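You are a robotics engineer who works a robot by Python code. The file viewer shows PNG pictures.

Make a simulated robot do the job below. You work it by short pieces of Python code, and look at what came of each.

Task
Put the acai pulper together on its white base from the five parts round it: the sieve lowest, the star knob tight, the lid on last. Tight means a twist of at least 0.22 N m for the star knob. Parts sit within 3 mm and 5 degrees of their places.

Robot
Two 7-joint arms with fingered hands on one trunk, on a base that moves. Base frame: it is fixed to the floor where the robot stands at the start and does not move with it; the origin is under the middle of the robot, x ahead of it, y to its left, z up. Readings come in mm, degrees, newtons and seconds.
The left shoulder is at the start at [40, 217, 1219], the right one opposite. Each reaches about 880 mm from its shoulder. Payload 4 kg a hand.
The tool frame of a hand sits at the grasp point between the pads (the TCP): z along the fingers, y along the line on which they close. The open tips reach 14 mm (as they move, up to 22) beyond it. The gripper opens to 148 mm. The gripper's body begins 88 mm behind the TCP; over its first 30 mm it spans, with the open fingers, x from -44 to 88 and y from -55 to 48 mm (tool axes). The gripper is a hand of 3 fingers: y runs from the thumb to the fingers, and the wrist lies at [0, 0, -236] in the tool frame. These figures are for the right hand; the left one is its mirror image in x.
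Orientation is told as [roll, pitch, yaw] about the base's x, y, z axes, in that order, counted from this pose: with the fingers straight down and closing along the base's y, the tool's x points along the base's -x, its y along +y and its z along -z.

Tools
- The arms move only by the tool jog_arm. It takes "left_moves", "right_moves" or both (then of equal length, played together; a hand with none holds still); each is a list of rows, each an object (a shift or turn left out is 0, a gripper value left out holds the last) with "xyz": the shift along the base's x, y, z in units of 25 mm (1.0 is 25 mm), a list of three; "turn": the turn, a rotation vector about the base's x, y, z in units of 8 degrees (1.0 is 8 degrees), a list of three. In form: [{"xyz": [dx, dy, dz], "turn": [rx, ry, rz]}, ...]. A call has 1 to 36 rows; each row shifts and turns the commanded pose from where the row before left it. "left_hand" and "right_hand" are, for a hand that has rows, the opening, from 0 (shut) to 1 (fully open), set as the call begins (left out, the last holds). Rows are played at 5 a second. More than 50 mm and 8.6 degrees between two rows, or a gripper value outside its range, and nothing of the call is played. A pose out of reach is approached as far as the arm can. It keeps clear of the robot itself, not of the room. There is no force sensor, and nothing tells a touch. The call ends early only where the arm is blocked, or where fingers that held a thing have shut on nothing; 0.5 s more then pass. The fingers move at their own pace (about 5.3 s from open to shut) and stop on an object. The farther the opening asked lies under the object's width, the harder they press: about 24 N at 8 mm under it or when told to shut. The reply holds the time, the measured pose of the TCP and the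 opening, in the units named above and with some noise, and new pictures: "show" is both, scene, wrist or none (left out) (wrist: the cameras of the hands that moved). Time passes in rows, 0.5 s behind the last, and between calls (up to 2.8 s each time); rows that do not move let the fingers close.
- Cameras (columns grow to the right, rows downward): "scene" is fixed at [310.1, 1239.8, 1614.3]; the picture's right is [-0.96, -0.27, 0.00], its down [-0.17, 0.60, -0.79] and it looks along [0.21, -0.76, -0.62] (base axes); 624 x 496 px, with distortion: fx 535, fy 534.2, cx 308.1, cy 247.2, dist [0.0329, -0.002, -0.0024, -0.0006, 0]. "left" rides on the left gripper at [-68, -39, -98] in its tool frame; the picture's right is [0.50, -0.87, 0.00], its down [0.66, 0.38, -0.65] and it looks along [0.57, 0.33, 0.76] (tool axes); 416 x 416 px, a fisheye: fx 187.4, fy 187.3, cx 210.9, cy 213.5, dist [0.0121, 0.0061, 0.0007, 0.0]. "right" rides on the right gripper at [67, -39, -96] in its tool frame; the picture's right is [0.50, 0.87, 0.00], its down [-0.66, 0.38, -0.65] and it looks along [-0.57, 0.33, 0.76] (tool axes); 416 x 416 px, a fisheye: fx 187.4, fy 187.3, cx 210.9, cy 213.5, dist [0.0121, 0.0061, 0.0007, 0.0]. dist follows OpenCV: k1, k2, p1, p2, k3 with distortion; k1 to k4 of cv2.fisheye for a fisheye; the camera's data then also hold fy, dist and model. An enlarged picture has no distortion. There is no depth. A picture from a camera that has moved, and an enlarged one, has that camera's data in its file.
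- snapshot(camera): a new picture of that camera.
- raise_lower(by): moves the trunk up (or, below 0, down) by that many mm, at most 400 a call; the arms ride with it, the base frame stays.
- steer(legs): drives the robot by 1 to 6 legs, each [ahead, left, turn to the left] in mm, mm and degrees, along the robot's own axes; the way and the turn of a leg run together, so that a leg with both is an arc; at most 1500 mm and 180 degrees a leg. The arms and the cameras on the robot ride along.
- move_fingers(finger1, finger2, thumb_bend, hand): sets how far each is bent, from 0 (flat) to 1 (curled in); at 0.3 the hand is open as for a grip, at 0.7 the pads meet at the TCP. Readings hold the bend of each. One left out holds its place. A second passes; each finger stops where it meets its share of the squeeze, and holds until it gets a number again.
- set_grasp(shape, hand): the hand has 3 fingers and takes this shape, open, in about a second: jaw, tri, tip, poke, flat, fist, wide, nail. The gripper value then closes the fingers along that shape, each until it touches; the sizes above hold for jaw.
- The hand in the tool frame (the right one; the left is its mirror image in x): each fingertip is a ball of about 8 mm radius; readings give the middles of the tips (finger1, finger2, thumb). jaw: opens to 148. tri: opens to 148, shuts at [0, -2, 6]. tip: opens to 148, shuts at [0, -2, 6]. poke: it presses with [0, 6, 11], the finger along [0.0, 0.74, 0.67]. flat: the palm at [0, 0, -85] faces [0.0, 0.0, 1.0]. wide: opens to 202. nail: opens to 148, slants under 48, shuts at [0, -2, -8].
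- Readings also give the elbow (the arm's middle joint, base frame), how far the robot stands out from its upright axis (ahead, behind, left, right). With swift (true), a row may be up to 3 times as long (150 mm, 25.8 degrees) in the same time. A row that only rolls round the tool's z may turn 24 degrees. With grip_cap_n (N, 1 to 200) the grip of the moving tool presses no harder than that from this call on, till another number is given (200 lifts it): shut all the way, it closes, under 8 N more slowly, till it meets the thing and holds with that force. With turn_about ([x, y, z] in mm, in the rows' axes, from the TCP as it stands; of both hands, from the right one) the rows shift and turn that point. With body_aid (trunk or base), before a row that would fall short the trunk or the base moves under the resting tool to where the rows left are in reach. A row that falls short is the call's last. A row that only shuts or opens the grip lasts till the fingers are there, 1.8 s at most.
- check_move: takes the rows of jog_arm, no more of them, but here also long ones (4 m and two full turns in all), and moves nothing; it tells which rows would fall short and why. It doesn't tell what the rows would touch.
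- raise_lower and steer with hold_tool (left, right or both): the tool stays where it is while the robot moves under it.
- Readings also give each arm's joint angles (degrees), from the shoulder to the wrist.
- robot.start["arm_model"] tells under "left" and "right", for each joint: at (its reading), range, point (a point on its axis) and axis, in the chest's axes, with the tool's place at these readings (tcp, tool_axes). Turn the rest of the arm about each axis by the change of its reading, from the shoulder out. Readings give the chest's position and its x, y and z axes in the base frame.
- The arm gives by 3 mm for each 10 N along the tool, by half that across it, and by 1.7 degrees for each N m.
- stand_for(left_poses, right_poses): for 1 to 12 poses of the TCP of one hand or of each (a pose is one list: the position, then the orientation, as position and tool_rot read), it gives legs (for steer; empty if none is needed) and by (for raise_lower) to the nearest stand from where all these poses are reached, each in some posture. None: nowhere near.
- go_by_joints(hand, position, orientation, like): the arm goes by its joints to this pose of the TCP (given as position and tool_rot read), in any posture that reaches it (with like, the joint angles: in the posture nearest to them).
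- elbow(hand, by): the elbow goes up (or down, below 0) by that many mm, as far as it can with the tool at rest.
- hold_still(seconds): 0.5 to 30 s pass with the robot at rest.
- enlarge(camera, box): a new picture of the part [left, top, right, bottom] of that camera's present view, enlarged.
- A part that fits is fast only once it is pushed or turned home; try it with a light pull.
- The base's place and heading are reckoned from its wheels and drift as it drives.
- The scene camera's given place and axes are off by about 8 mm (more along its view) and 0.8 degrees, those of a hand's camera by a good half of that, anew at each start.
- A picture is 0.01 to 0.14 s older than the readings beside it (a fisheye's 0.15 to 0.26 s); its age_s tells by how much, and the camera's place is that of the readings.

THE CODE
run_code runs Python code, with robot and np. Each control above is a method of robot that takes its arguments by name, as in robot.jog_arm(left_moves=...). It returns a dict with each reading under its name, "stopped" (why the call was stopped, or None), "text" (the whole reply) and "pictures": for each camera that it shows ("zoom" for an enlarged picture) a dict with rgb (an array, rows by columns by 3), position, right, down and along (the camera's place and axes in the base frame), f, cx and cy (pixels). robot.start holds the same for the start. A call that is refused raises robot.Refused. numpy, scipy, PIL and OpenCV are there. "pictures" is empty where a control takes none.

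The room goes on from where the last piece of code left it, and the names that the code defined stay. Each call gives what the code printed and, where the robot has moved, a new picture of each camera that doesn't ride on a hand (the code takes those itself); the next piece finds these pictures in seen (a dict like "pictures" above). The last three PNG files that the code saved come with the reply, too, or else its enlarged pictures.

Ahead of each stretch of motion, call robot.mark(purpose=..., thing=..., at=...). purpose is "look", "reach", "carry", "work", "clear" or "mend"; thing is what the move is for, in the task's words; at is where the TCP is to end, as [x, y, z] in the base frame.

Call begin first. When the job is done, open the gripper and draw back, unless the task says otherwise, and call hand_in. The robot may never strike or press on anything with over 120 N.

Request:
begin()

```text
The code runs in /workdir/runs/start0.
time: 0.0
left_position: [301.3, 337.3, 1258.6]
left_tool_rot: [-0.1, 0.1, 0.0]
left_opening: 147.8
left_shape: jaw
left_bend: [0.3, 0.3, 0.3]
left_fingertips: [[-71.4, 41.5, 6.3], [70.7, 40.3, 6.3], [-0.2, -81.5, 6.1]]
left_joint angles: [2.3, 133.1, 22.9, 116.3, -75.8, 108.2, -90.4]
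left_elbow: [57.5, 473.9, 1477.4]
right_position: [312.4, 28.5, 1311.6]
right_tool_rot: [0.0, 0.1, 0.0]
right_opening: 147.8
right_shape: jaw
right_bend: [0.3, 0.3, 0.3]
right_fingertips: [[70.5, 40.9, 5.5], [-71.5, 41.1, 5.9], [-0.9, -81.5, 6.2]]
right_joint angles: [128.8, 7.5, -73.1, 93.1, -98.3, 133.9, 137.8]
right_elbow: [318.6, -235.7, 1454.6]
trunk travel left (down, up): [-389.0, 116.0]
robot x, y, heading: [1.4, -1.8, -0.0]
stands out: [397.0, 276.0, 559.0, 296.0]
chest position: [3.1, 2.0, 1218.5]
chest axes: [[1.0, 0.0, -0.0031], [0.0, 1.0, -0.0016], [0.0031, 0.0016, 1.0]]
at 0 s; pictures: scene
```

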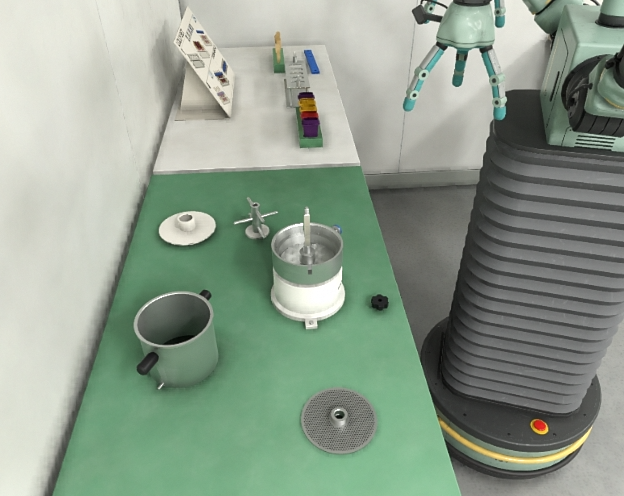

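```python
import numpy as np, cv2
from PIL import Image
s=robot.start
print(s.keys())
print(s['arm_model'])
print({k:v for k,v in s['pictures']['scene'].items() if k!='rgb'})
def sv(p,name):
    Image.fromarray(np.asarray(p['rgb']).astype(np.uint8)).save(name)
Z={}
for n,b in dict(base=[255,195,365,335],drum=[115,280,235,400],beater=[150,180,290,260]).items():
    r=robot.enlarge(camera='scene',box=b)
    Z[n]=r['pictures']['zoom']; sv(Z[n],n+'.png')
    print({k:v for k,v in Z[n].items() if k!='rgb'},Z[n]['rgb'].shape)
```

```text
dict_keys(['stopped', 'text', 'time', 'left_position', 'left_tool_rot', 'left_opening', 'left_shape', 'left_bend', 'left_fingertips', 'left_joint angles', 'left_elbow', 'right_position', 'right_tool_rot', 'right_opening', 'right_shape', 'right_bend', 'right_fingertips', 'right_joint angles', 'right_elbow', 'trunk travel left (down, up)', 'robot x, y, heading', 'stands out', 'chest position', 'chest axes', 'pictures', 'arm_model'])
{'left': {'at': [2.29, 133.1, 22.92, 116.33, -75.75, 108.16, -90.4], 'range': [[-66.0, 170.0], [-23.0, 147.0], [-147.0, 147.0], [2.0, 144.0], [-164.0, 164.0], [-164.0, 164.0], [-172.0, 172.0]], 'point': [[36.3, 144.5, 1.2], [36.3, 214.6, 1.3], [33.1, 294.5, 76.2], [52.8, 472.9, 260.7], [137.6, 439.0, 282.3], [293.8, 332.8, 279.7], [294.1, 332.9, 224.7]], 'axis': [[0.0, -1.0, -0.0016], [0.9991, -0.0001, 0.043], [0.0294, -0.7291, -0.6838], [0.4181, 0.6303, -0.6541], [-0.8268, 0.5624, 0.0135], [-0.0085, 0.8648, 0.502], [-0.0052, -0.0022, 1.0]], 'slides': [False, False, False, False, False, False, False], 'tcp': [295.0, 333.3, 44.0], 'tool_axes': [[-1.0, 0.0001, -0.0052], [0.0, 1.0, 0.0022], [0.0052, 0.0022, -1.0]]}, 'right': {'at': [128.76, 7.5, -73.13, 93.05, -98.33, 133.95, 137.83], 'range': [[-66.0, 170.0], [-23.0,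 147.0], [-147.0, 147.0], [2.0, 144.0], [-164.0, 164.0], [-164.0, 164.0], [-172.0, 172.0]], 'point': [[36.3, -148.3, 0.7], [36.3, -218.5, 0.6], [120.8, -232.9, 68.8], [315.4, -238.0, 237.3], [327.2, -155.7, 280.6], [303.4, 24.5, 332.1], [303.6, 24.7, 277.1]], 'axis': [[0.0, -1.0, -0.0016], [0.6284, 0.0012, -0.7779], [0.7712, -0.1315, 0.6228], [-0.6308, -0.2889, 0.7201], [-0.1262, 0.9539, 0.2722], [-0.64, 0.5827, -0.501], [0.0036, 0.0026, -1.0]], 'slides': [False, False, False, False, False, False, False], 'tcp': [304.2, 25.1, 96.4], 'tool_axes': [[-1.0, 0.0001, -0.0036], [0.0001, 1.0, 0.0026], [0.0036, 0.0026, -1.0]]}}
{'position': array([ 310.1, 1239.8, 1614.3]), 'right': array([-0.9635, -0.2678,  0.    ]), 'down': array([-0.1656,  0.5959, -0.7858]), 'along': array([ 0.2104, -0.7571, -0.6185]), 'f': 535.0, 'cx': 308.1, 'cy': 247.2, 'fy': 534.2, 'dist': array([ 0.0329, -0.002 , -0.0024, -0.0006,  0.    ]), 'model': 'radial', 'age_s': 0.044}
{'position': array([ 310.1, 1239.8, 1614.3]), 'right': array([-0.9635, -0.2678,  0.    ]), 'down': array([-0.1656,  0.5959, -0.7858]), 'along': array([ 0.2104, -0.7571, -0.6185]), 'f': 1895.6, 'cx': 305.1, 'cy': 185.0, 'age_s': 0.044} (497, 624, 3)
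{'position': array([ 310.1, 1239.8, 1614.3]), 'right': array([-0.9635, -0.2678,  0.    ]), 'down': array([-0.1656,  0.5959, -0.7858]), 'along': array([ 0.2104, -0.7571, -0.6185]), 'f': 2215.0, 'cx': 860.7, 'cy': -136.1, 'age_s': 0.044} (497, 624, 3)
{'position': array([ 310.1, 1239.8, 1614.3]), 'right': array([-0.9635, -0.2678,  0.    ]), 'down': array([-0.1656,  0.5959, -0.7858]), 'along': array([ 0.2104, -0.7571, -0.6185]), 'f': 2392.6, 'cx': 704.5, 'cy': 369.8, 'age_s': 0.044} (497, 624, 3)
at 0 s; pictures: base.png, drum.png, beater.png
```

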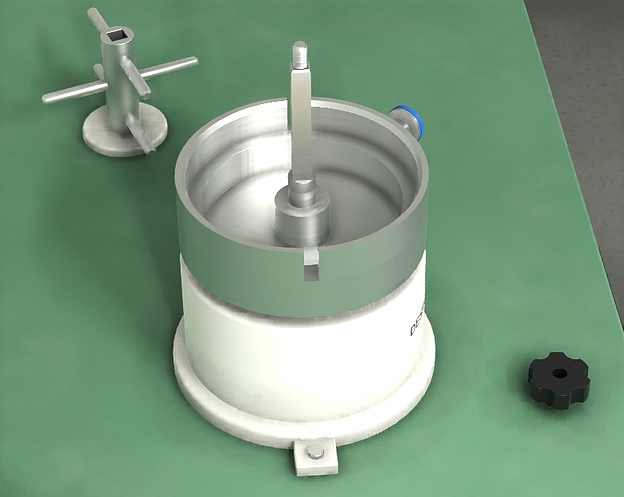

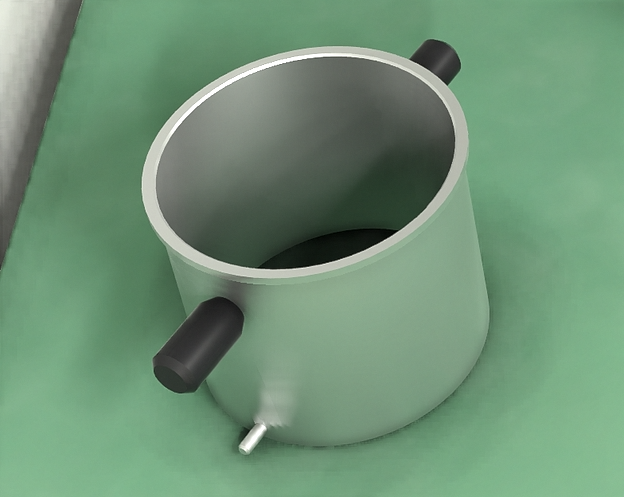

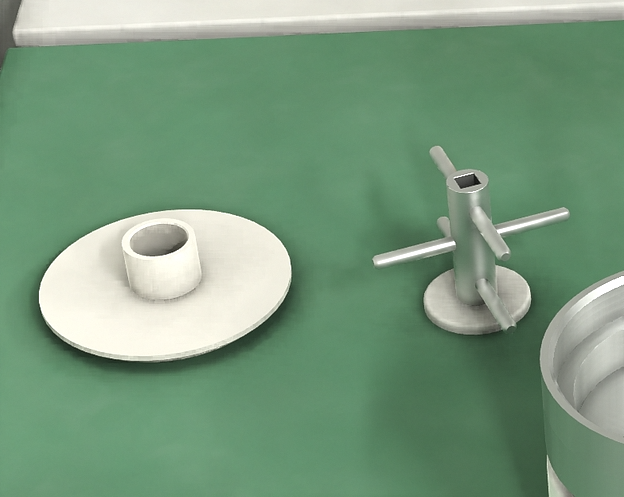

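```python
def zoom(n,b,cam='scene'):
    r=robot.enlarge(camera=cam,box=b)
    Z[n]=r['pictures']['zoom']; sv(Z[n],n+'.png')
    print(n,{k:v for k,v in Z[n].items() if k in('f','cx','cy')},Z[n]['rgb'].shape)
    return Z[n]
zoom('sieve',[288,380,392,462]);
zoom('bowl',[256,202,360,285]);
zoom('knob',[330,262,434,345]);
```

```text
sieve {'f': 3214.3, 'cx': 120.3, 'cy': -795.9} (497, 624, 3)
bowl {'f': 3197.9, 'cx': 312.4, 'cy': 270.4} (497, 624, 3)
knob {'f': 3194.8, 'cx': -129.0, 'cy': -88.5} (497, 624, 3)
at 0 s; pictures: sieve.png, bowl.png, knob.png
```

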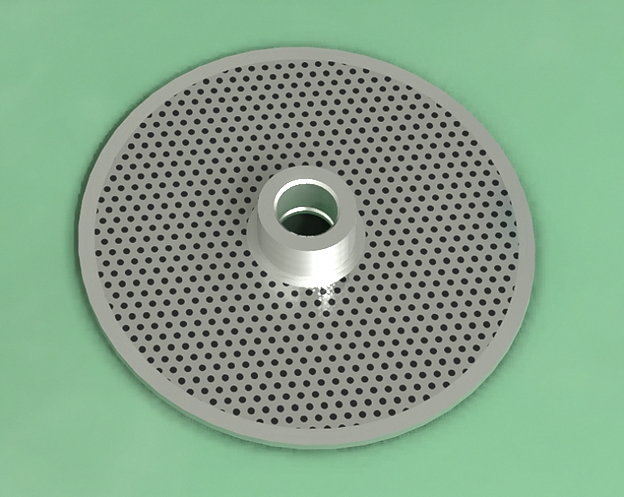

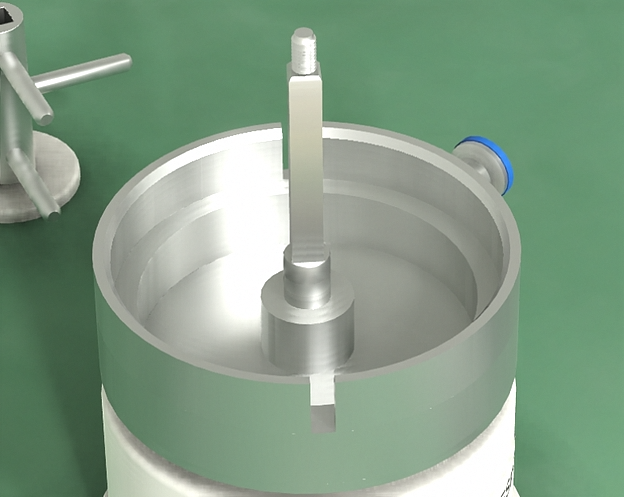

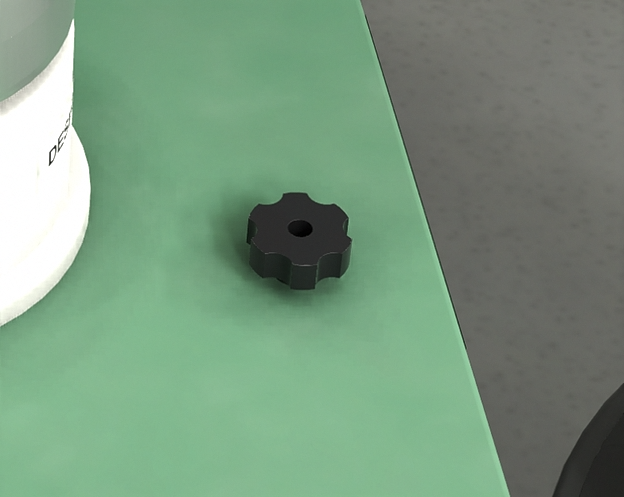

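```python
P={}
for c in ('left','right'):
    r=robot.snapshot(camera=c); P[c+'0']=r['pictures'][c]
    print({k:v for k,v in r['pictures'][c].items() if k!='rgb'})
    Image.fromarray(r['pictures'][c]['rgb']).resize((832,832),Image.LANCZOS).save(c+'0.png')
```

```text
{'position': array([ 371. ,  298.2, 1356.1]), 'right': array([-0.4981, -0.8671,  0.0026]), 'down': array([-0.6549,  0.3783,  0.6542]), 'along': array([-0.5682,  0.3241, -0.7563]), 'f': 187.4, 'cx': 210.9, 'cy': 213.5, 'fy': 187.3, 'dist': array([0.0121, 0.0061, 0.0007, 0.    ]), 'model': 'fisheye', 'age_s': 0.239}
{'position': array([ 246.5,   -9.8, 1408.6]), 'right': array([-0.4997,  0.8662,  0.0013]), 'down': array([0.6571, 0.378 , 0.6523]), 'along': array([ 0.5645,  0.3267, -0.7581]), 'f': 187.4, 'cx': 210.9, 'cy': 213.5, 'fy': 187.3, 'dist': array([0.0121, 0.0061, 0.0007, 0.    ]), 'model': 'fisheye', 'age_s': 0.186}
at 0 s; pictures: left0.png, right0.png
```

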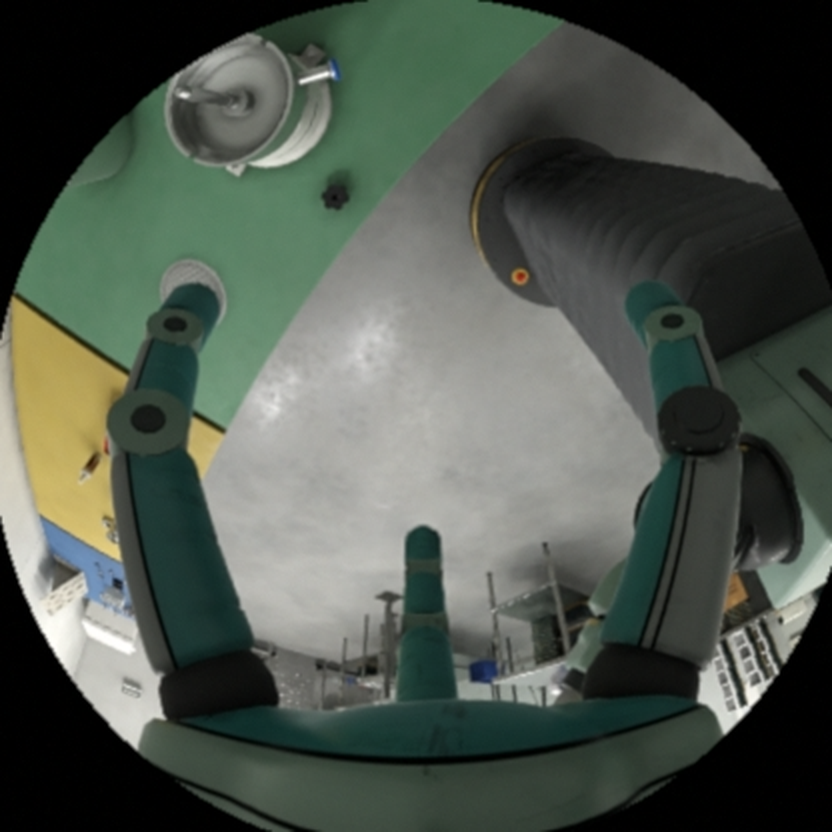

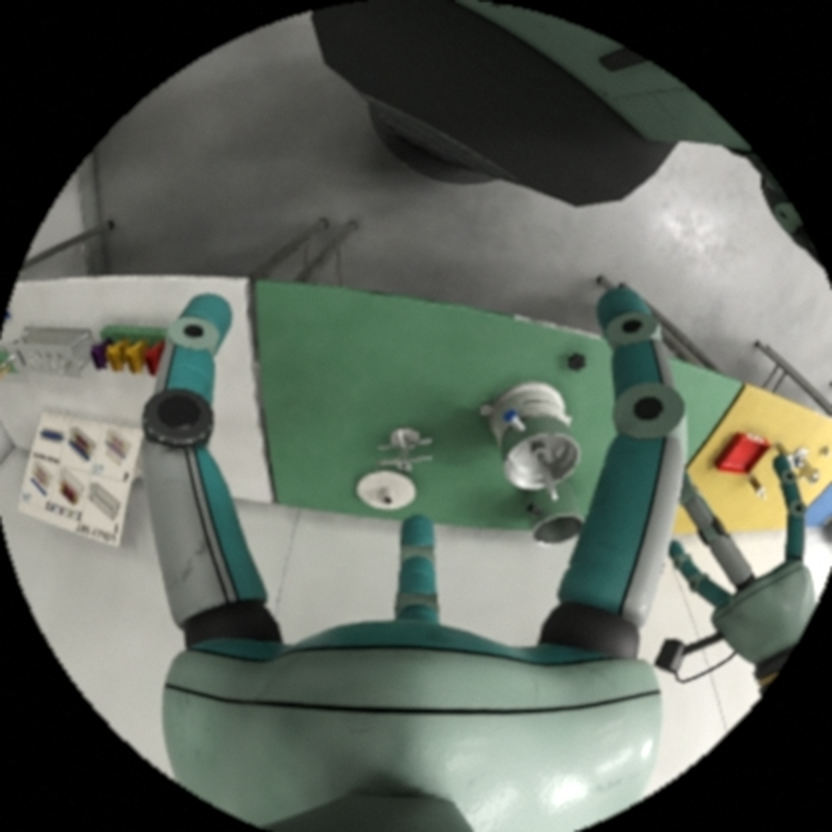

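```python
def zoom(n,b,cam='scene'):
    r=robot.enlarge(camera=cam,box=[int(round(x)) for x in b])
    Z[n]=r['pictures']['zoom']; sv(Z[n],n+'.png')
    print(n,{k:(np.round(v,4).tolist() if isinstance(v,np.ndarray) else v) for k,v in Z[n].items() if k!='rgb'},Z[n]['rgb'].shape)
    return Z[n]
zoom('Lbase',[75,10,185,120],'left');
zoom('Rbase',[225,170,325,280],'right');
zoom('Rbeat',[165,195,235,265],'right');
```

```text
Lbase {'position': [371.0, 298.2, 1356.1], 'right': [-0.4981, -0.8671, 0.0026], 'down': [-0.6549, 0.3783, 0.6542], 'along': [-0.5682, 0.3241, -0.7563], 'f': 208.7, 'cx': 447.4, 'cy': 447.4, 'age_s': 0.239} (416, 416, 3)
Rbase {'position': [246.5, -9.8, 1408.6], 'right': [-0.4997, 0.8662, 0.0013], 'down': [0.6571, 0.378, 0.6523], 'along': [0.5645, 0.3267, -0.7581], 'f': 599.8, 'cx': -32.9, 'cy': 161.4, 'age_s': 0.186} (416, 416, 3)
Rbeat {'position': [246.5, -9.8, 1408.6], 'right': [-0.4997, 0.8662, 0.0013], 'down': [0.6571, 0.378, 0.6523], 'along': [0.5645, 0.3267, -0.7581], 'f': 1070.2, 'cx': 273.8, 'cy': 108.1, 'age_s': 0.186} (416, 416, 3)
at 0 s; pictures: Lbase.png, Rbase.png, Rbeat.png
```

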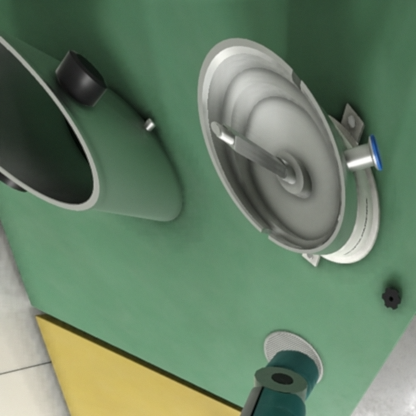

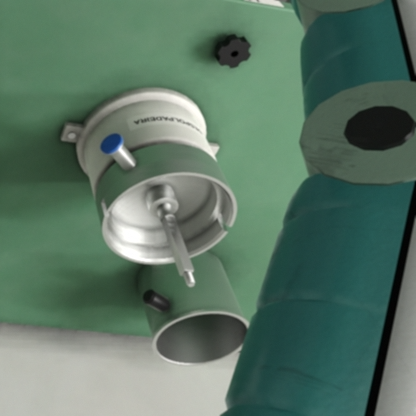

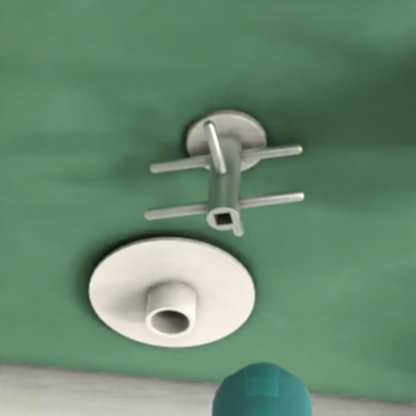

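```python
from scipy.spatial.transform import Rotation as Rot
from scipy.optimize import least_squares
np.set_printoptions(precision=2,suppress=True,linewidth=160)
def camR(p): return np.stack([p['right'],p['down'],p['along']],1).astype(float)
def ray(p,uv):
    uv=np.array(uv,float)
    if p.get('model')=='fisheye':
        K=np.array([[p['f'],0,p['cx']],[0,p['fy'],p['cy']],[0,0,1.]])
        x=cv2.fisheye.undistortPoints(uv.reshape(1,1,2),K,np.array(p['dist'],float)).ravel()
    elif p.get('model')=='radial':
        K=np.array([[p['f'],0,p['cx']],[0,p['fy'],p['cy']],[0,0,1.]])
        x=cv2.undistortPoints(uv.reshape(1,1,2),K,np.array(p['dist'],float)).ravel()
    else: x=(uv-[p['cx'],p['cy']])/p['f']
    d=camR(p)@np.array([x[0],x[1],1]); return np.array(p['position'],float),d/np.linalg.norm(d)
def proj(p,X):
    X=np.atleast_2d(np.array(X,float)); c=(X-p['position'])@np.linalg.inv(camR(p)).T
    if p.get('model')=='fisheye':
        r=np.hypot(c[:,0],c[:,1]); th=np.arctan2(r,c[:,2]); k=p['dist']
        td=th*(1+k[0]*th**2+k[1]*th**4+k[2]*th**6+k[3]*th**8)
        return np.stack([p['f']*td*c[:,0]/r+p['cx'],p['fy']*td*c[:,1]/r+p['cy']],1)
    if p.get('model')=='radial':
        K=np.array([[p['f'],0,p['cx']],[0,p['fy'],p['cy']],[0,0,1.]])
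        return cv2.projectPoints(c,np.zeros(3),np.zeros(3),K,np.array(p['dist'],float))[0].reshape(-1,2)
    return c[:,:2]/c[:,2:]*p['f']+[p['cx'],p['cy']]
def tri(obs):
    A=np.zeros((3,3));b=np.zeros(3);R=[ray(p,uv) for p,uv in obs]
    for o,d in R:
        M=np.eye(3)-np.outer(d,d);A+=M;b+=M@o
    X=np.linalg.solve(A,b)
    return X,np.array([np.linalg.norm(np.cross(X-o,d)) for o,d in R])
def onz(p,uv,z):
    o,d=ray(p,uv); return o+d*(z-o[2])/d[2]
print('tip',tri([(Z['bowl'],(303,32)),(Z['Lbase'],(214,125)),(Z['Rbase'],(191,284))]))
print('knob',tri([(Z['knob'],(300,228)),(Z['Lbase'],(391,298)),(Z['Rbase'],(234,53))]))
print('beater top',tri([(Z['beater'],(467,180)),(Z['Rbeat'],(223,218))]))
print('lid top',tri([(Z['beater'],(159,238)),(Z['Rbeat'],(169,321))]))
zoom('Rb2',[235,190,305,260],'right');
zoom('Rd2',[245,215,315,285],'right');
zoom('Lb2',[80,15,150,85],'left');
```

```text
tip (array([ 545.31,  420.34, 1042.36]), array([4.47, 3.95, 3.56]))
knob (array([387.35, 417.06, 833.4 ]), array([4.81, 3.97, 6.98]))
beater top (array([727.31, 230.31, 895.65]), array([4.27, 4.27]))
lid top (array([897.42, 269.69, 852.73]), array([4.76, 4.76]))
Rb2 {'position': [246.5, -9.8, 1408.6], 'right': [-0.4997, 0.8662, 0.0013], 'down': [0.6571, 0.378, 0.6523], 'along': [0.5645, 0.3267, -0.7581], 'f': 968.4, 'cx': -125.4, 'cy': 140.7, 'age_s': 0.186} (416, 416, 3)
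Rd2 {'position': [246.5, -9.8, 1408.6], 'right': [-0.4997, 0.8662, 0.0013], 'down': [0.6571, 0.378, 0.6523], 'along': [0.5645, 0.3267, -0.7581], 'f': 888.0, 'cx': -163.3, 'cy': 5.2, 'age_s': 0.186} (416, 416, 3)
Lb2 {'position': [371.0, 298.2, 1356.1], 'right': [-0.4981, -0.8671, 0.0026], 'down': [-0.6549, 0.3783, 0.6542], 'along': [-0.5682, 0.3241, -0.7563], 'f': 238.6, 'cx': 511.4, 'cy': 511.4, 'age_s': 0.239} (416, 416, 3)
at 0 s; pictures: Rb2.png, Rd2.png, Lb2.png
```

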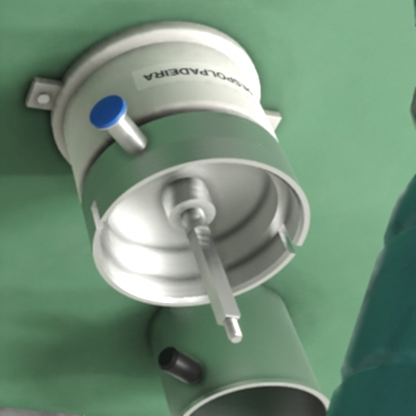

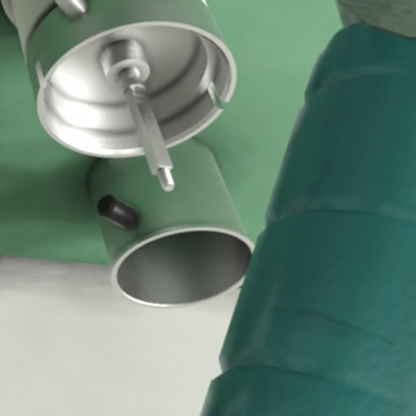

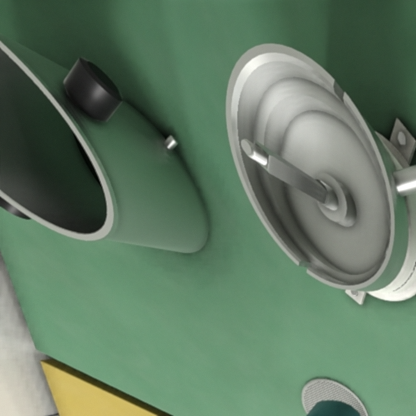

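```python
def zc(n,X,cam='scene',k=6.0,p=None):
    if p is None: p=robot.snapshot(camera=cam)['pictures'][cam]
    u,v=proj(p,X)[0]; H,W=p['rgb'].shape[:2]
    w,h=W/k,H/k
    l=np.clip(u-w/2,0,W-w); t=np.clip(v-h/2,0,H-h)
    r=robot.enlarge(camera=cam,box=[int(round(l)),int(round(t)),int(round(l+w)),int(round(t+h))])
    Z[n]=r['pictures']['zoom']; Z[n]['cam']=cam
    if cam!='scene': Z[n]['tcp']=np.array(r[cam+'_position']) if cam+'_position' in r else None
    return Z[n]
def show(n,box=None,k=2,out=None,draw=None,grid=True,gamma=1.0):
    im=np.asarray(Z[n]['rgb']); H,W=im.shape[:2]
    if box is None: box=[0,0,W,H]
    l,t,r,b=[int(x) for x in box]; l=max(l,0);t=max(t,0);r=min(r,W);b=min(b,H)
    c=cv2.resize(im[t:b,l:r],None,fx=k,fy=k,interpolation=cv2.INTER_CUBIC)
    if gamma!=1: c=(255*(c/255.)**gamma).astype(np.uint8)
    c=np.ascontiguousarray(c)
    f=lambda uv:((np.array(uv)-[l,t]+0.5)*k-0.5)
    if grid:
        st=10 if k>=5 else 20 if k>=3 else 50
        for u in range((l//st+1)*st,r,st):
            x=int(round(f((u,0))[0])); cv2.line(c,(x,0),(x,8),(255,255,0),1); cv2.putText(c,str(u),(x-12,20),0,0.38,(255,255,0),1)
            for v in range((t//st+1)*st,b,st):
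                y=int(round(f((0,v))[1])); cv2.circle(c,(x,y),1,(255,160,0),-1)
        for v in range((t//st+1)*st,b,st):
            y=int(round(f((0,v))[1])); cv2.line(c,(0,y),(8,y),(255,255,0),1); cv2.putText(c,str(v),(10,y+4),0,0.38,(255,255,0),1)
    if draw is not None:
        cols=[(255,0,0),(0,0,255),(255,0,255),(0,255,255),(255,128,0)]
        for i,pts in enumerate(draw):
            for q in f(np.atleast_2d(pts)):
                if np.all(np.abs(q)<1e4): cv2.circle(c,(int(round(q[0]*16)),int(round(q[1]*16))),18,cols[i%5],-1,cv2.LINE_AA,4)
    Image.fromarray(c).save((out or n)+'.png'); return c
r=robot.enlarge(camera='scene',box=[256,202,360,285]); print(r.keys())
zc('sbeat',[727,230,860]); zc('slid',[897,270,835]); 
show('sbeat',[150,90,480,400],3); show('slid',[120,120,500,390],3); show('bowl',[230,10,390,450],3)
```

```text
dict_keys(['stopped', 'text', '5.98 times; it has an f, cx and cy of its own', 'pictures'])
at 0 s; pictures: sbeat.png, slid.png, bowl.png
```

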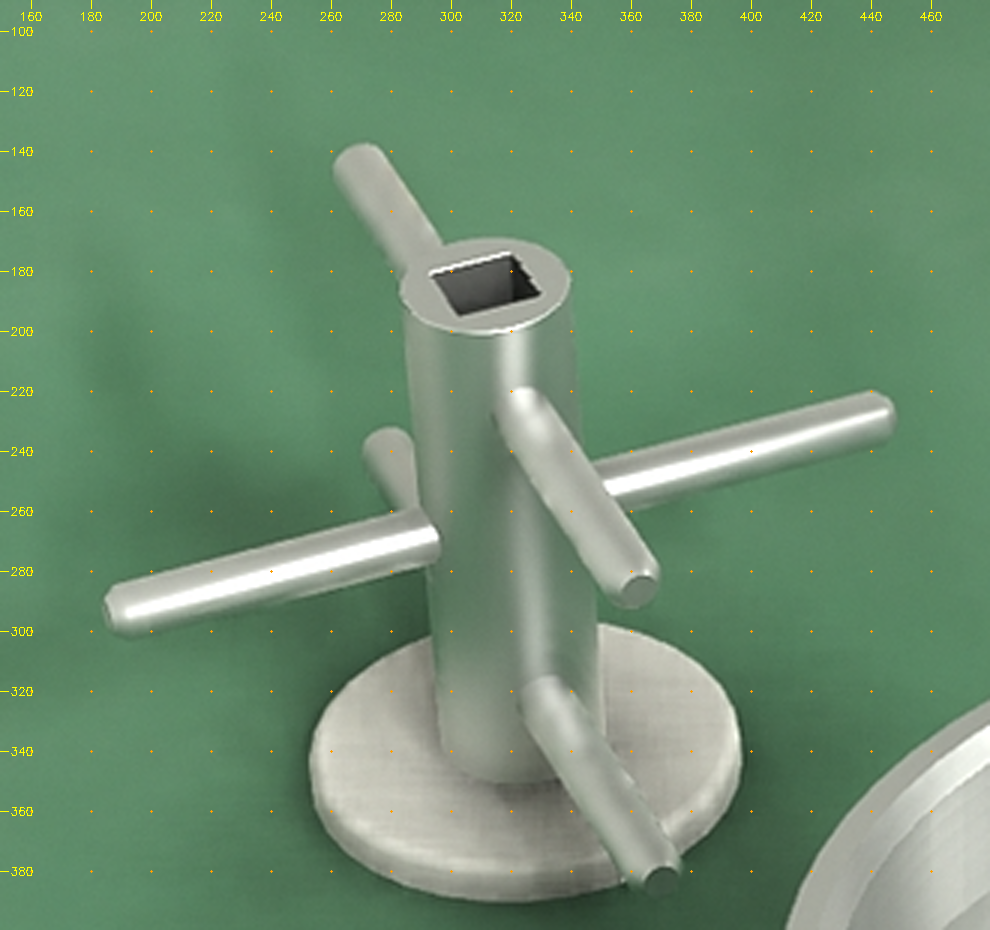

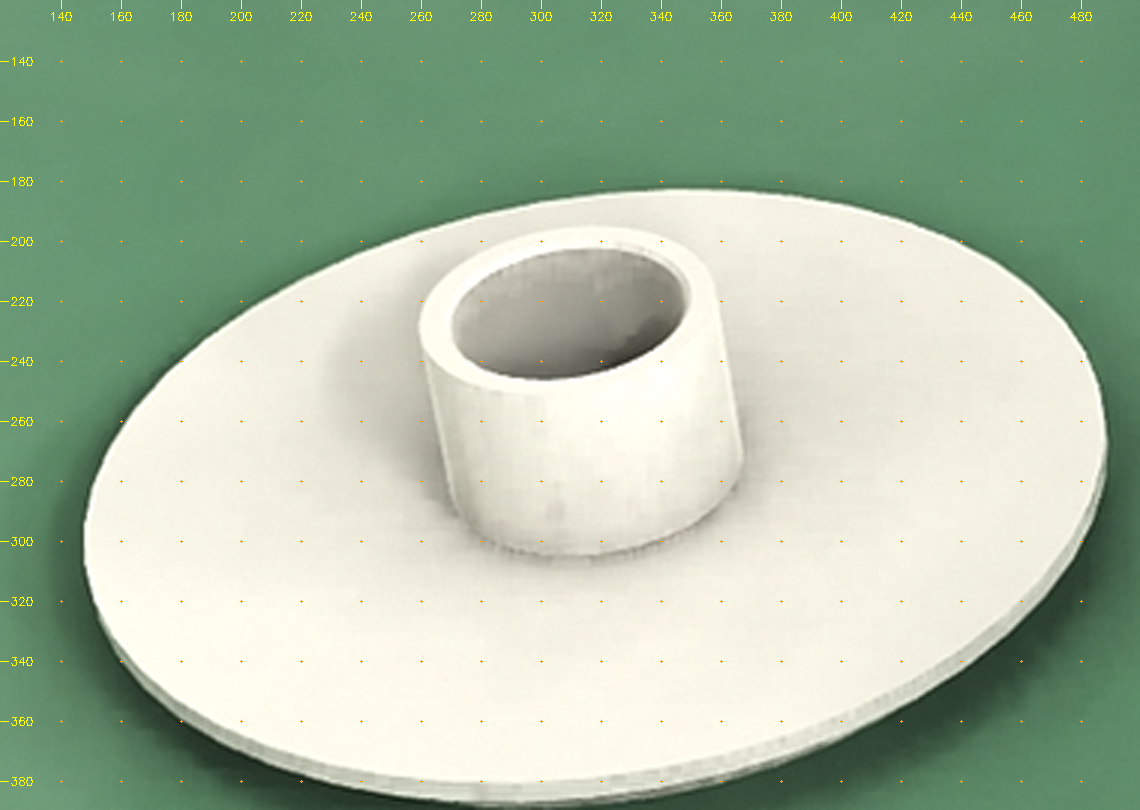

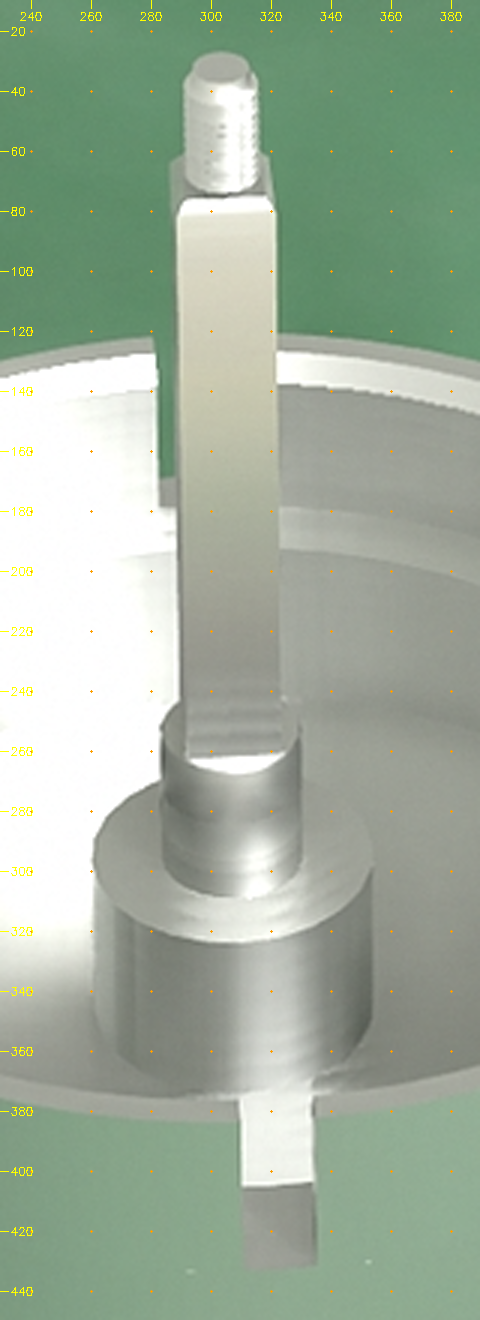

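```python
R0=np.diag([-1.,1,-1])
def toolR(rpy): return Rot.from_euler('xyz',rpy,degrees=True).as_matrix()@R0
def rpy_of(R): return Rot.from_matrix(R@R0.T).as_euler('xyz',degrees=True)
r=robot.snapshot(camera='left'); print(r.keys()); print(r['text'])
for c in ('left','right'):
    ps=np.array([np.r_[(q:=robot.snapshot(camera=c)['pictures'][c])['position'],q['along']*1000] for i in range(4)]); print(ps)
Rl=toolR(s['left_tool_rot']); tl=np.array(s['left_position'])
tips=np.array(s['left_fingertips'])@Rl.T+tl
print(tips)
ims=[]
for i in range(3):
    p=zc('stip%d'%i,tips[i]); uv=proj(p,tips[i])[0]; print(uv)
    ims.append(show('stip%d'%i,[uv[0]-100,uv[1]-130,uv[0]+100,uv[1]+100],2,draw=[uv],out='t'))
Image.fromarray(np.hstack([i[:456] for i in ims])).save('t.png')
for c in ('left','right'):
    Rl=toolR(s[c+'_tool_rot']); tl=np.array(s[c+'_position'])
    tips=np.array(s[c+'_fingertips'])@Rl.T+tl
    ims=[]
    for i in range(3):
        n=c[0]+'tip%d'%i
        p=zc(n,tips[i],c); uv=proj(p,tips[i])[0]; print(uv)
        ims.append(show(n,None,1,draw=[uv],out='t'+c))
    Image.fromarray(np.hstack(ims)).save('t'+c+'.png')
```

```text
dict_keys(['stopped', 'text', 'taken', 'pictures'])
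taken
[[ 371.   298.2 1356.1 -568.2  324.1 -756.3]
 [ 371.   298.2 1356.1 -568.2  324.1 -756.3]
 [ 371.   298.2 1356.1 -568.2  324.1 -756.3]
 [ 371.   298.2 1356.1 -568.2  324.1 -756.3]]
[[ 246.5   -9.8 1408.6  564.5  326.7 -758.1]
 [ 246.5   -9.8 1408.6  564.5  326.7 -758.1]
 [ 246.5   -9.8 1408.6  564.5  326.7 -758.1]
 [ 246.5   -9.8 1408.6  564.5  326.7 -758.1]]
[[ 372.69  378.79 1252.1 ]
 [ 230.59  377.59 1252.35]
 [ 301.49  255.79 1252.64]]
[311.8  246.88]
[310.37 249.02]
[314.89 248.63]
[247.17 238.42]
[208.62 194.75]
[168.1  239.02]
[165.15 241.37]
[207.24 192.98]
[249.2  239.08]
at 0 s; pictures: t.png, tleft.png, tright.png
```

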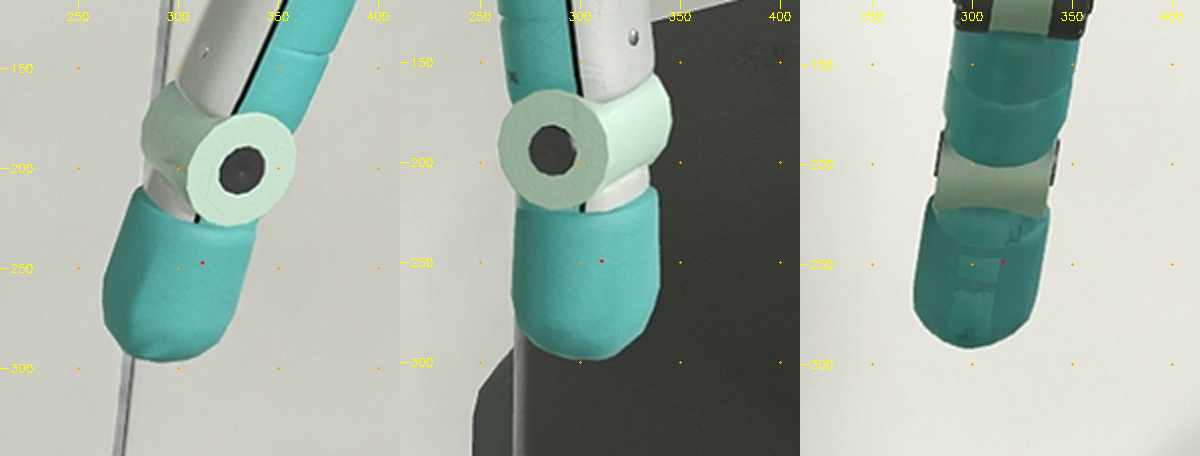

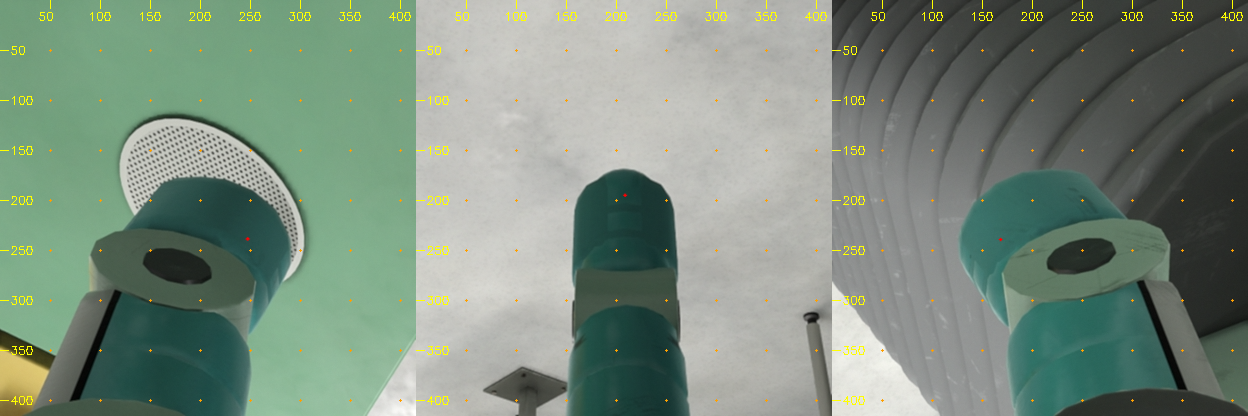

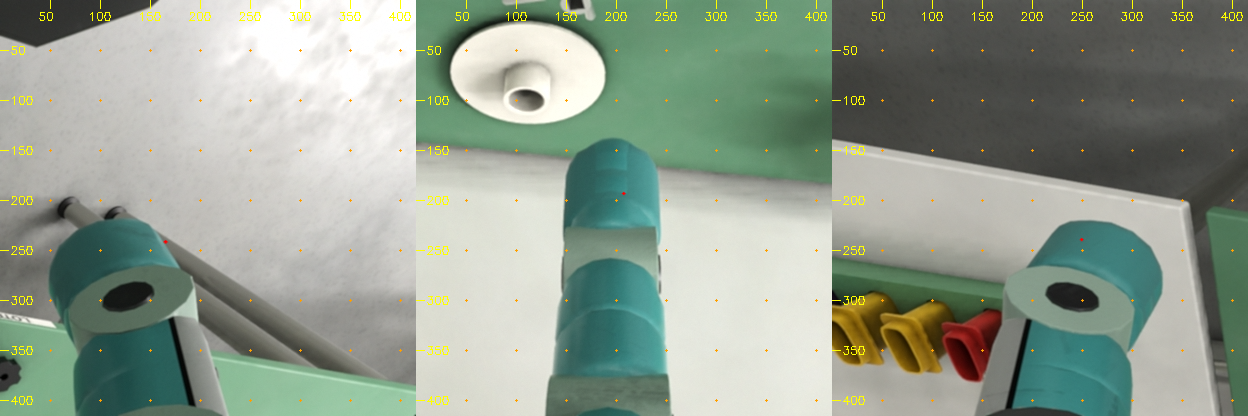

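```python
from scipy.ndimage import map_coordinates, gaussian_filter
def circ(c,ang):
    a=np.radians(ang); return np.stack([c[0]+c[3]*np.cos(a),c[1]+c[3]*np.sin(a),np.full(len(a),c[2])],1)
def back(p,uv,z):
    uv=np.atleast_2d(np.array(uv,float)); d=np.c_[(uv-[p['cx'],p['cy']])/p['f'],np.ones(len(uv))]@camR(p).T
    return p['position']+d*((z-p['position'][2])/d[:,2])[:,None]
def cres(p,uv,c):
    f=lambda q:np.hypot(*(back(p,q,c[2])[:,:2]-c[:2]).T)-c[3]
    uv=np.array(uv,float); e=f(uv); g=np.hypot(f(uv+[.5,0])-f(uv-[.5,0]),f(uv+[0,.5])-f(uv-[0,.5]))
    return e/g
def fitpts(p,uv,z):
    X=back(p,uv,z)[:,:2]; A=np.c_[2*X,np.ones(len(X))]; q=np.linalg.lstsq(A,(X**2).sum(1),rcond=None)[0]
    c=np.array([q[0],q[1],z,np.sqrt(q[2]+q[0]**2+q[1]**2)])
    o=least_squares(lambda x:cres(p,uv,np.array([x[0],x[1],z,x[2]])),c[[0,1,3]],loss='soft_l1',f_scale=0.5)
    return np.array([o.x[0],o.x[1],z,o.x[2]])
def snap(p,uv,nrm,w,sign=0,thr=2.5):
    im=gaussian_filter(p['rgb'].astype(float),(0.7,0.7,0)); t=np.arange(-w-0.5,w+0.51,0.25); out=[]
    H,W=im.shape[:2]
    for q,n in zip(uv,nrm):
        if not(w+2<q[0]<W-w-3 and w+2<q[1]<H-w-3): continue
        tg=np.array([-n[1],n[0]]); pr=0
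        for o in(-1,0,1):
            pts=q+t[:,None]*n+o*tg
            pr=pr+np.stack([map_coordinates(im[...,k],[pts[:,1],pts[:,0]],order=1) for k in range(3)],1)/3
        d=pr[4:]-pr[:-4]; g=np.linalg.norm(d,axis=1)/1.73 if sign==0 else sign*d.mean(1)
        i=np.argmax(g)
        if 0<i<len(g)-1 and g[i]>thr:
            den=g[i-1]-2*g[i]+g[i+1]; off=0.5*(g[i-1]-g[i+1])/den if den<0 else 0
            out.append(q+(t[i+2]+off*0.25)*n)
    return np.array(out)
def edgefit(p,c,arcs=((0,360),),ws=(3,2,1.5),sign=0,step=3,thr=2.5,mask=None):
    ang=np.concatenate([np.arange(a,b,step) for a,b in arcs]); c=np.array(c,float)
    for w in ws:
        uv=proj(p,circ(c,ang)); tg=proj(p,circ(c,ang+0.1))-uv; tg/=np.linalg.norm(tg,axis=1)[:,None]
        n=np.c_[tg[:,1],-tg[:,0]]; n*=np.sign(((uv-proj(p,c[:3]))*n).sum(1))[:,None]
        if mask is not None:
            m=np.array([mask(q) for q in uv]); uv=uv[m]; n=n[m]
        e=snap(p,uv,n,w,sign,thr)
        o=least_squares(lambda x:cres(p,e,np.array([x[0],x[1],c[2],x[2]])),c[[0,1,3]],loss='cauchy',f_scale=0.4)
        c[[0,1,3]]=o.x
    rr=cres(p,e,c); k=np.abs(rr)<0.8
    return c,e[k],(len(ang),int(k.sum()),round(float(rr[k].std()),2))
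OBS={}
def addc(pic,name,pts,z,**kw):
    p=Z[pic]; c=fitpts(p,pts,z); c,e,q=edgefit(p,c,**kw); OBS[(pic,name)]=e; print(pic,name,c,q); return c
def ov(pic,box=None,k=2,**kw): return show(pic,box,k,draw=[v for (a,b),v in OBS.items() if a==pic],**kw)
addc('bowl','rim_o',[(93,252),(521,250),(290,383),(270,122),(360,125)],962)
addc('bowl','boss',[(261,297),(354,295),(308,323),(280,274),(335,274)],940,arcs=((-50,250),))
addc('bowl','tip',[(294,32),(312,32),(303,27),(303,37)],1042,step=10,ws=(1.5,1.2))
addc('sieve','sv_o',[(79,232),(535,250),(305,47),(310,441)],815)
addc('sieve','sv_hub',[(258,206),(353,208),(305,166),(305,249)],830)
addc('sieve','sv_hole',[(274,206),(338,208),(305,179),(305,236)],830)
addc('slid','lid_o',[(148,300),(488,262),(350,183),(290,380),(200,227),(440,333)],822)
addc('slid','lid_t',[(259,228),(359,217),(315,195),(300,251)],852)
ov('bowl');ov('sieve');ov('slid',[120,120,500,400],3)
```

```text
bowl rim_o [537.44 429.11 962.    71.41] (120, 67, 0.42)
bowl boss [537.81 427.46 940.    15.74] (100, 85, 0.2)
bowl tip [ 540.61  421.44 1042.      3.  ] (36, 34, 0.16)
sieve sv_o [403.43 705.84 815.    65.19] (120, 102, 0.37)
sieve sv_hub [403.47 707.11 830.    14.  ] (120, 102, 0.22)
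sieve sv_hole [403.55 706.97 830.     9.4 ] (120, 105, 0.24)
slid lid_o [893.47 271.89 822.    69.95] (120, 88, 0.42)
slid lid_t [892.44 274.49 852.    20.01] (120, 89, 0.18)
at 0 s; pictures: bowl.png, sieve.png, slid.png
```

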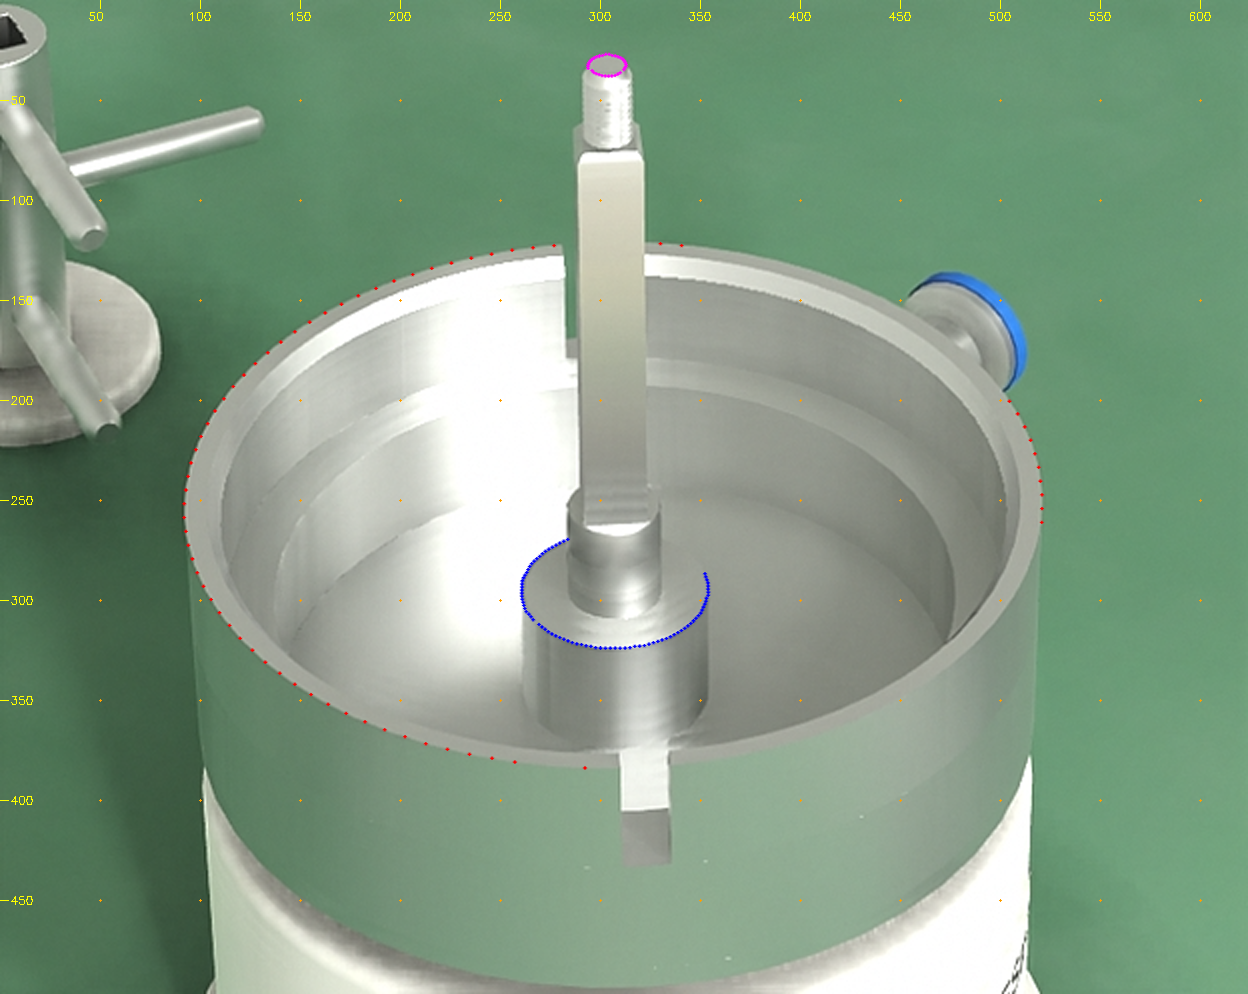

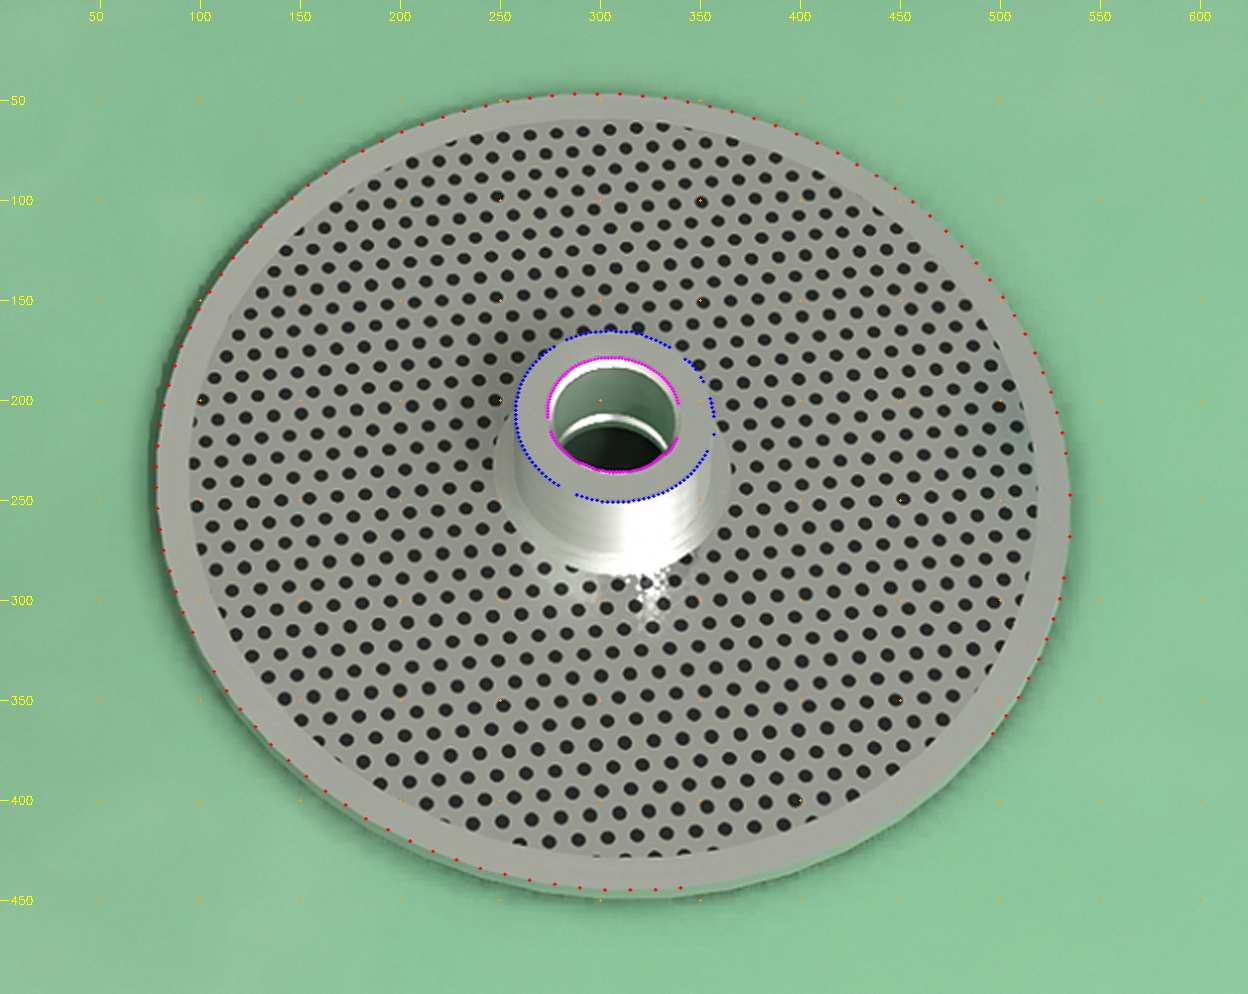

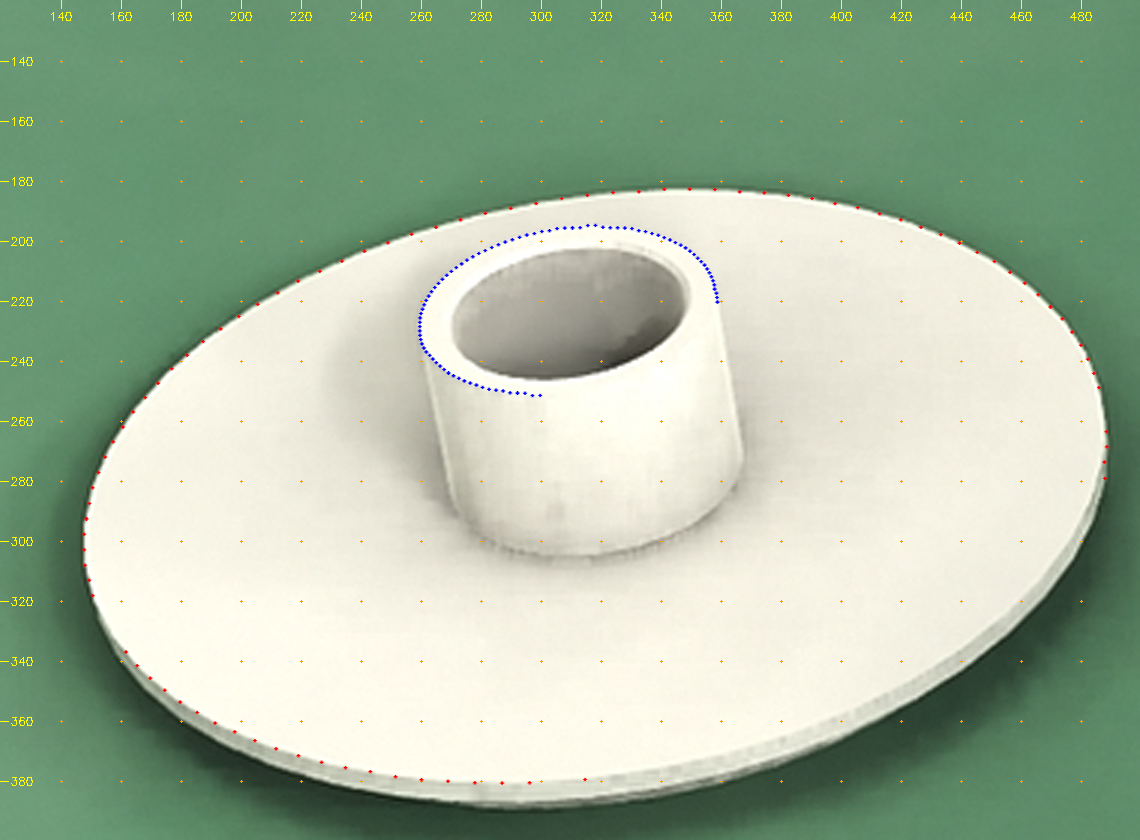

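```python
sc=s['pictures']['scene']
for uv in [(362,168),(405,320),(461,494)]: print('edge',onz(sc,uv,812))
print('edge z',[onz(Z['knob'],uv,812) for uv in [(360,0),(510,496)]])
print('back edge',[onz(sc,uv,812) for uv in [(153,174),(55,490)]])
zoom('sdrum',[120,283,232,396]); 
zoom('strunk',[400,60,624,490]);
zoom('Rtrunk',[130,0,400,200],'right');
show('sdrum',[100,20,540,497],2.5); show('strunk',None,2); show('Rtrunk',None,2)
```

```text
edge [ 530.49 -153.46  812.  ]
edge [324.95 438.87 812.  ]
edge [195.97 781.71 812.  ]
edge z [array([383.2 , 260.42, 812.  ]), array([296.83, 501.31, 812.  ])]
back edge [array([1111.67,   46.15,  812.  ]), array([793.73, 939.66, 812.  ])]
sdrum {'position': [310.1, 1239.8, 1614.3], 'right': [-0.9635, -0.2678, 0.0], 'down': [-0.1656, 0.5959, -0.7858], 'along': [0.2104, -0.7571, -0.6185], 'f': 2350.6, 'cx': 890.1, 'cy': -157.5, 'age_s': 0.044} (497, 624, 3)
strunk {'position': [310.1, 1239.8, 1614.3], 'right': [-0.9635, -0.2678, 0.0], 'down': [-0.1656, 0.5959, -0.7858], 'along': [0.2104, -0.7571, -0.6185], 'f': 620.3, 'cx': 257.9, 'cy': 215.8, 'age_s': 0.044} (497, 624, 3)
Rtrunk {'position': [246.5, -9.8, 1408.6], 'right': [-0.4997, 0.8662, 0.0013], 'down': [0.6571, 0.378, 0.6523], 'along': [0.5645, 0.3267, -0.7581], 'f': 97.0, 'cx': 207.8, 'cy': 207.8, 'age_s': 0.186} (416, 416, 3)
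at 0 s; pictures: sdrum.png, strunk.png, Rtrunk.png
```

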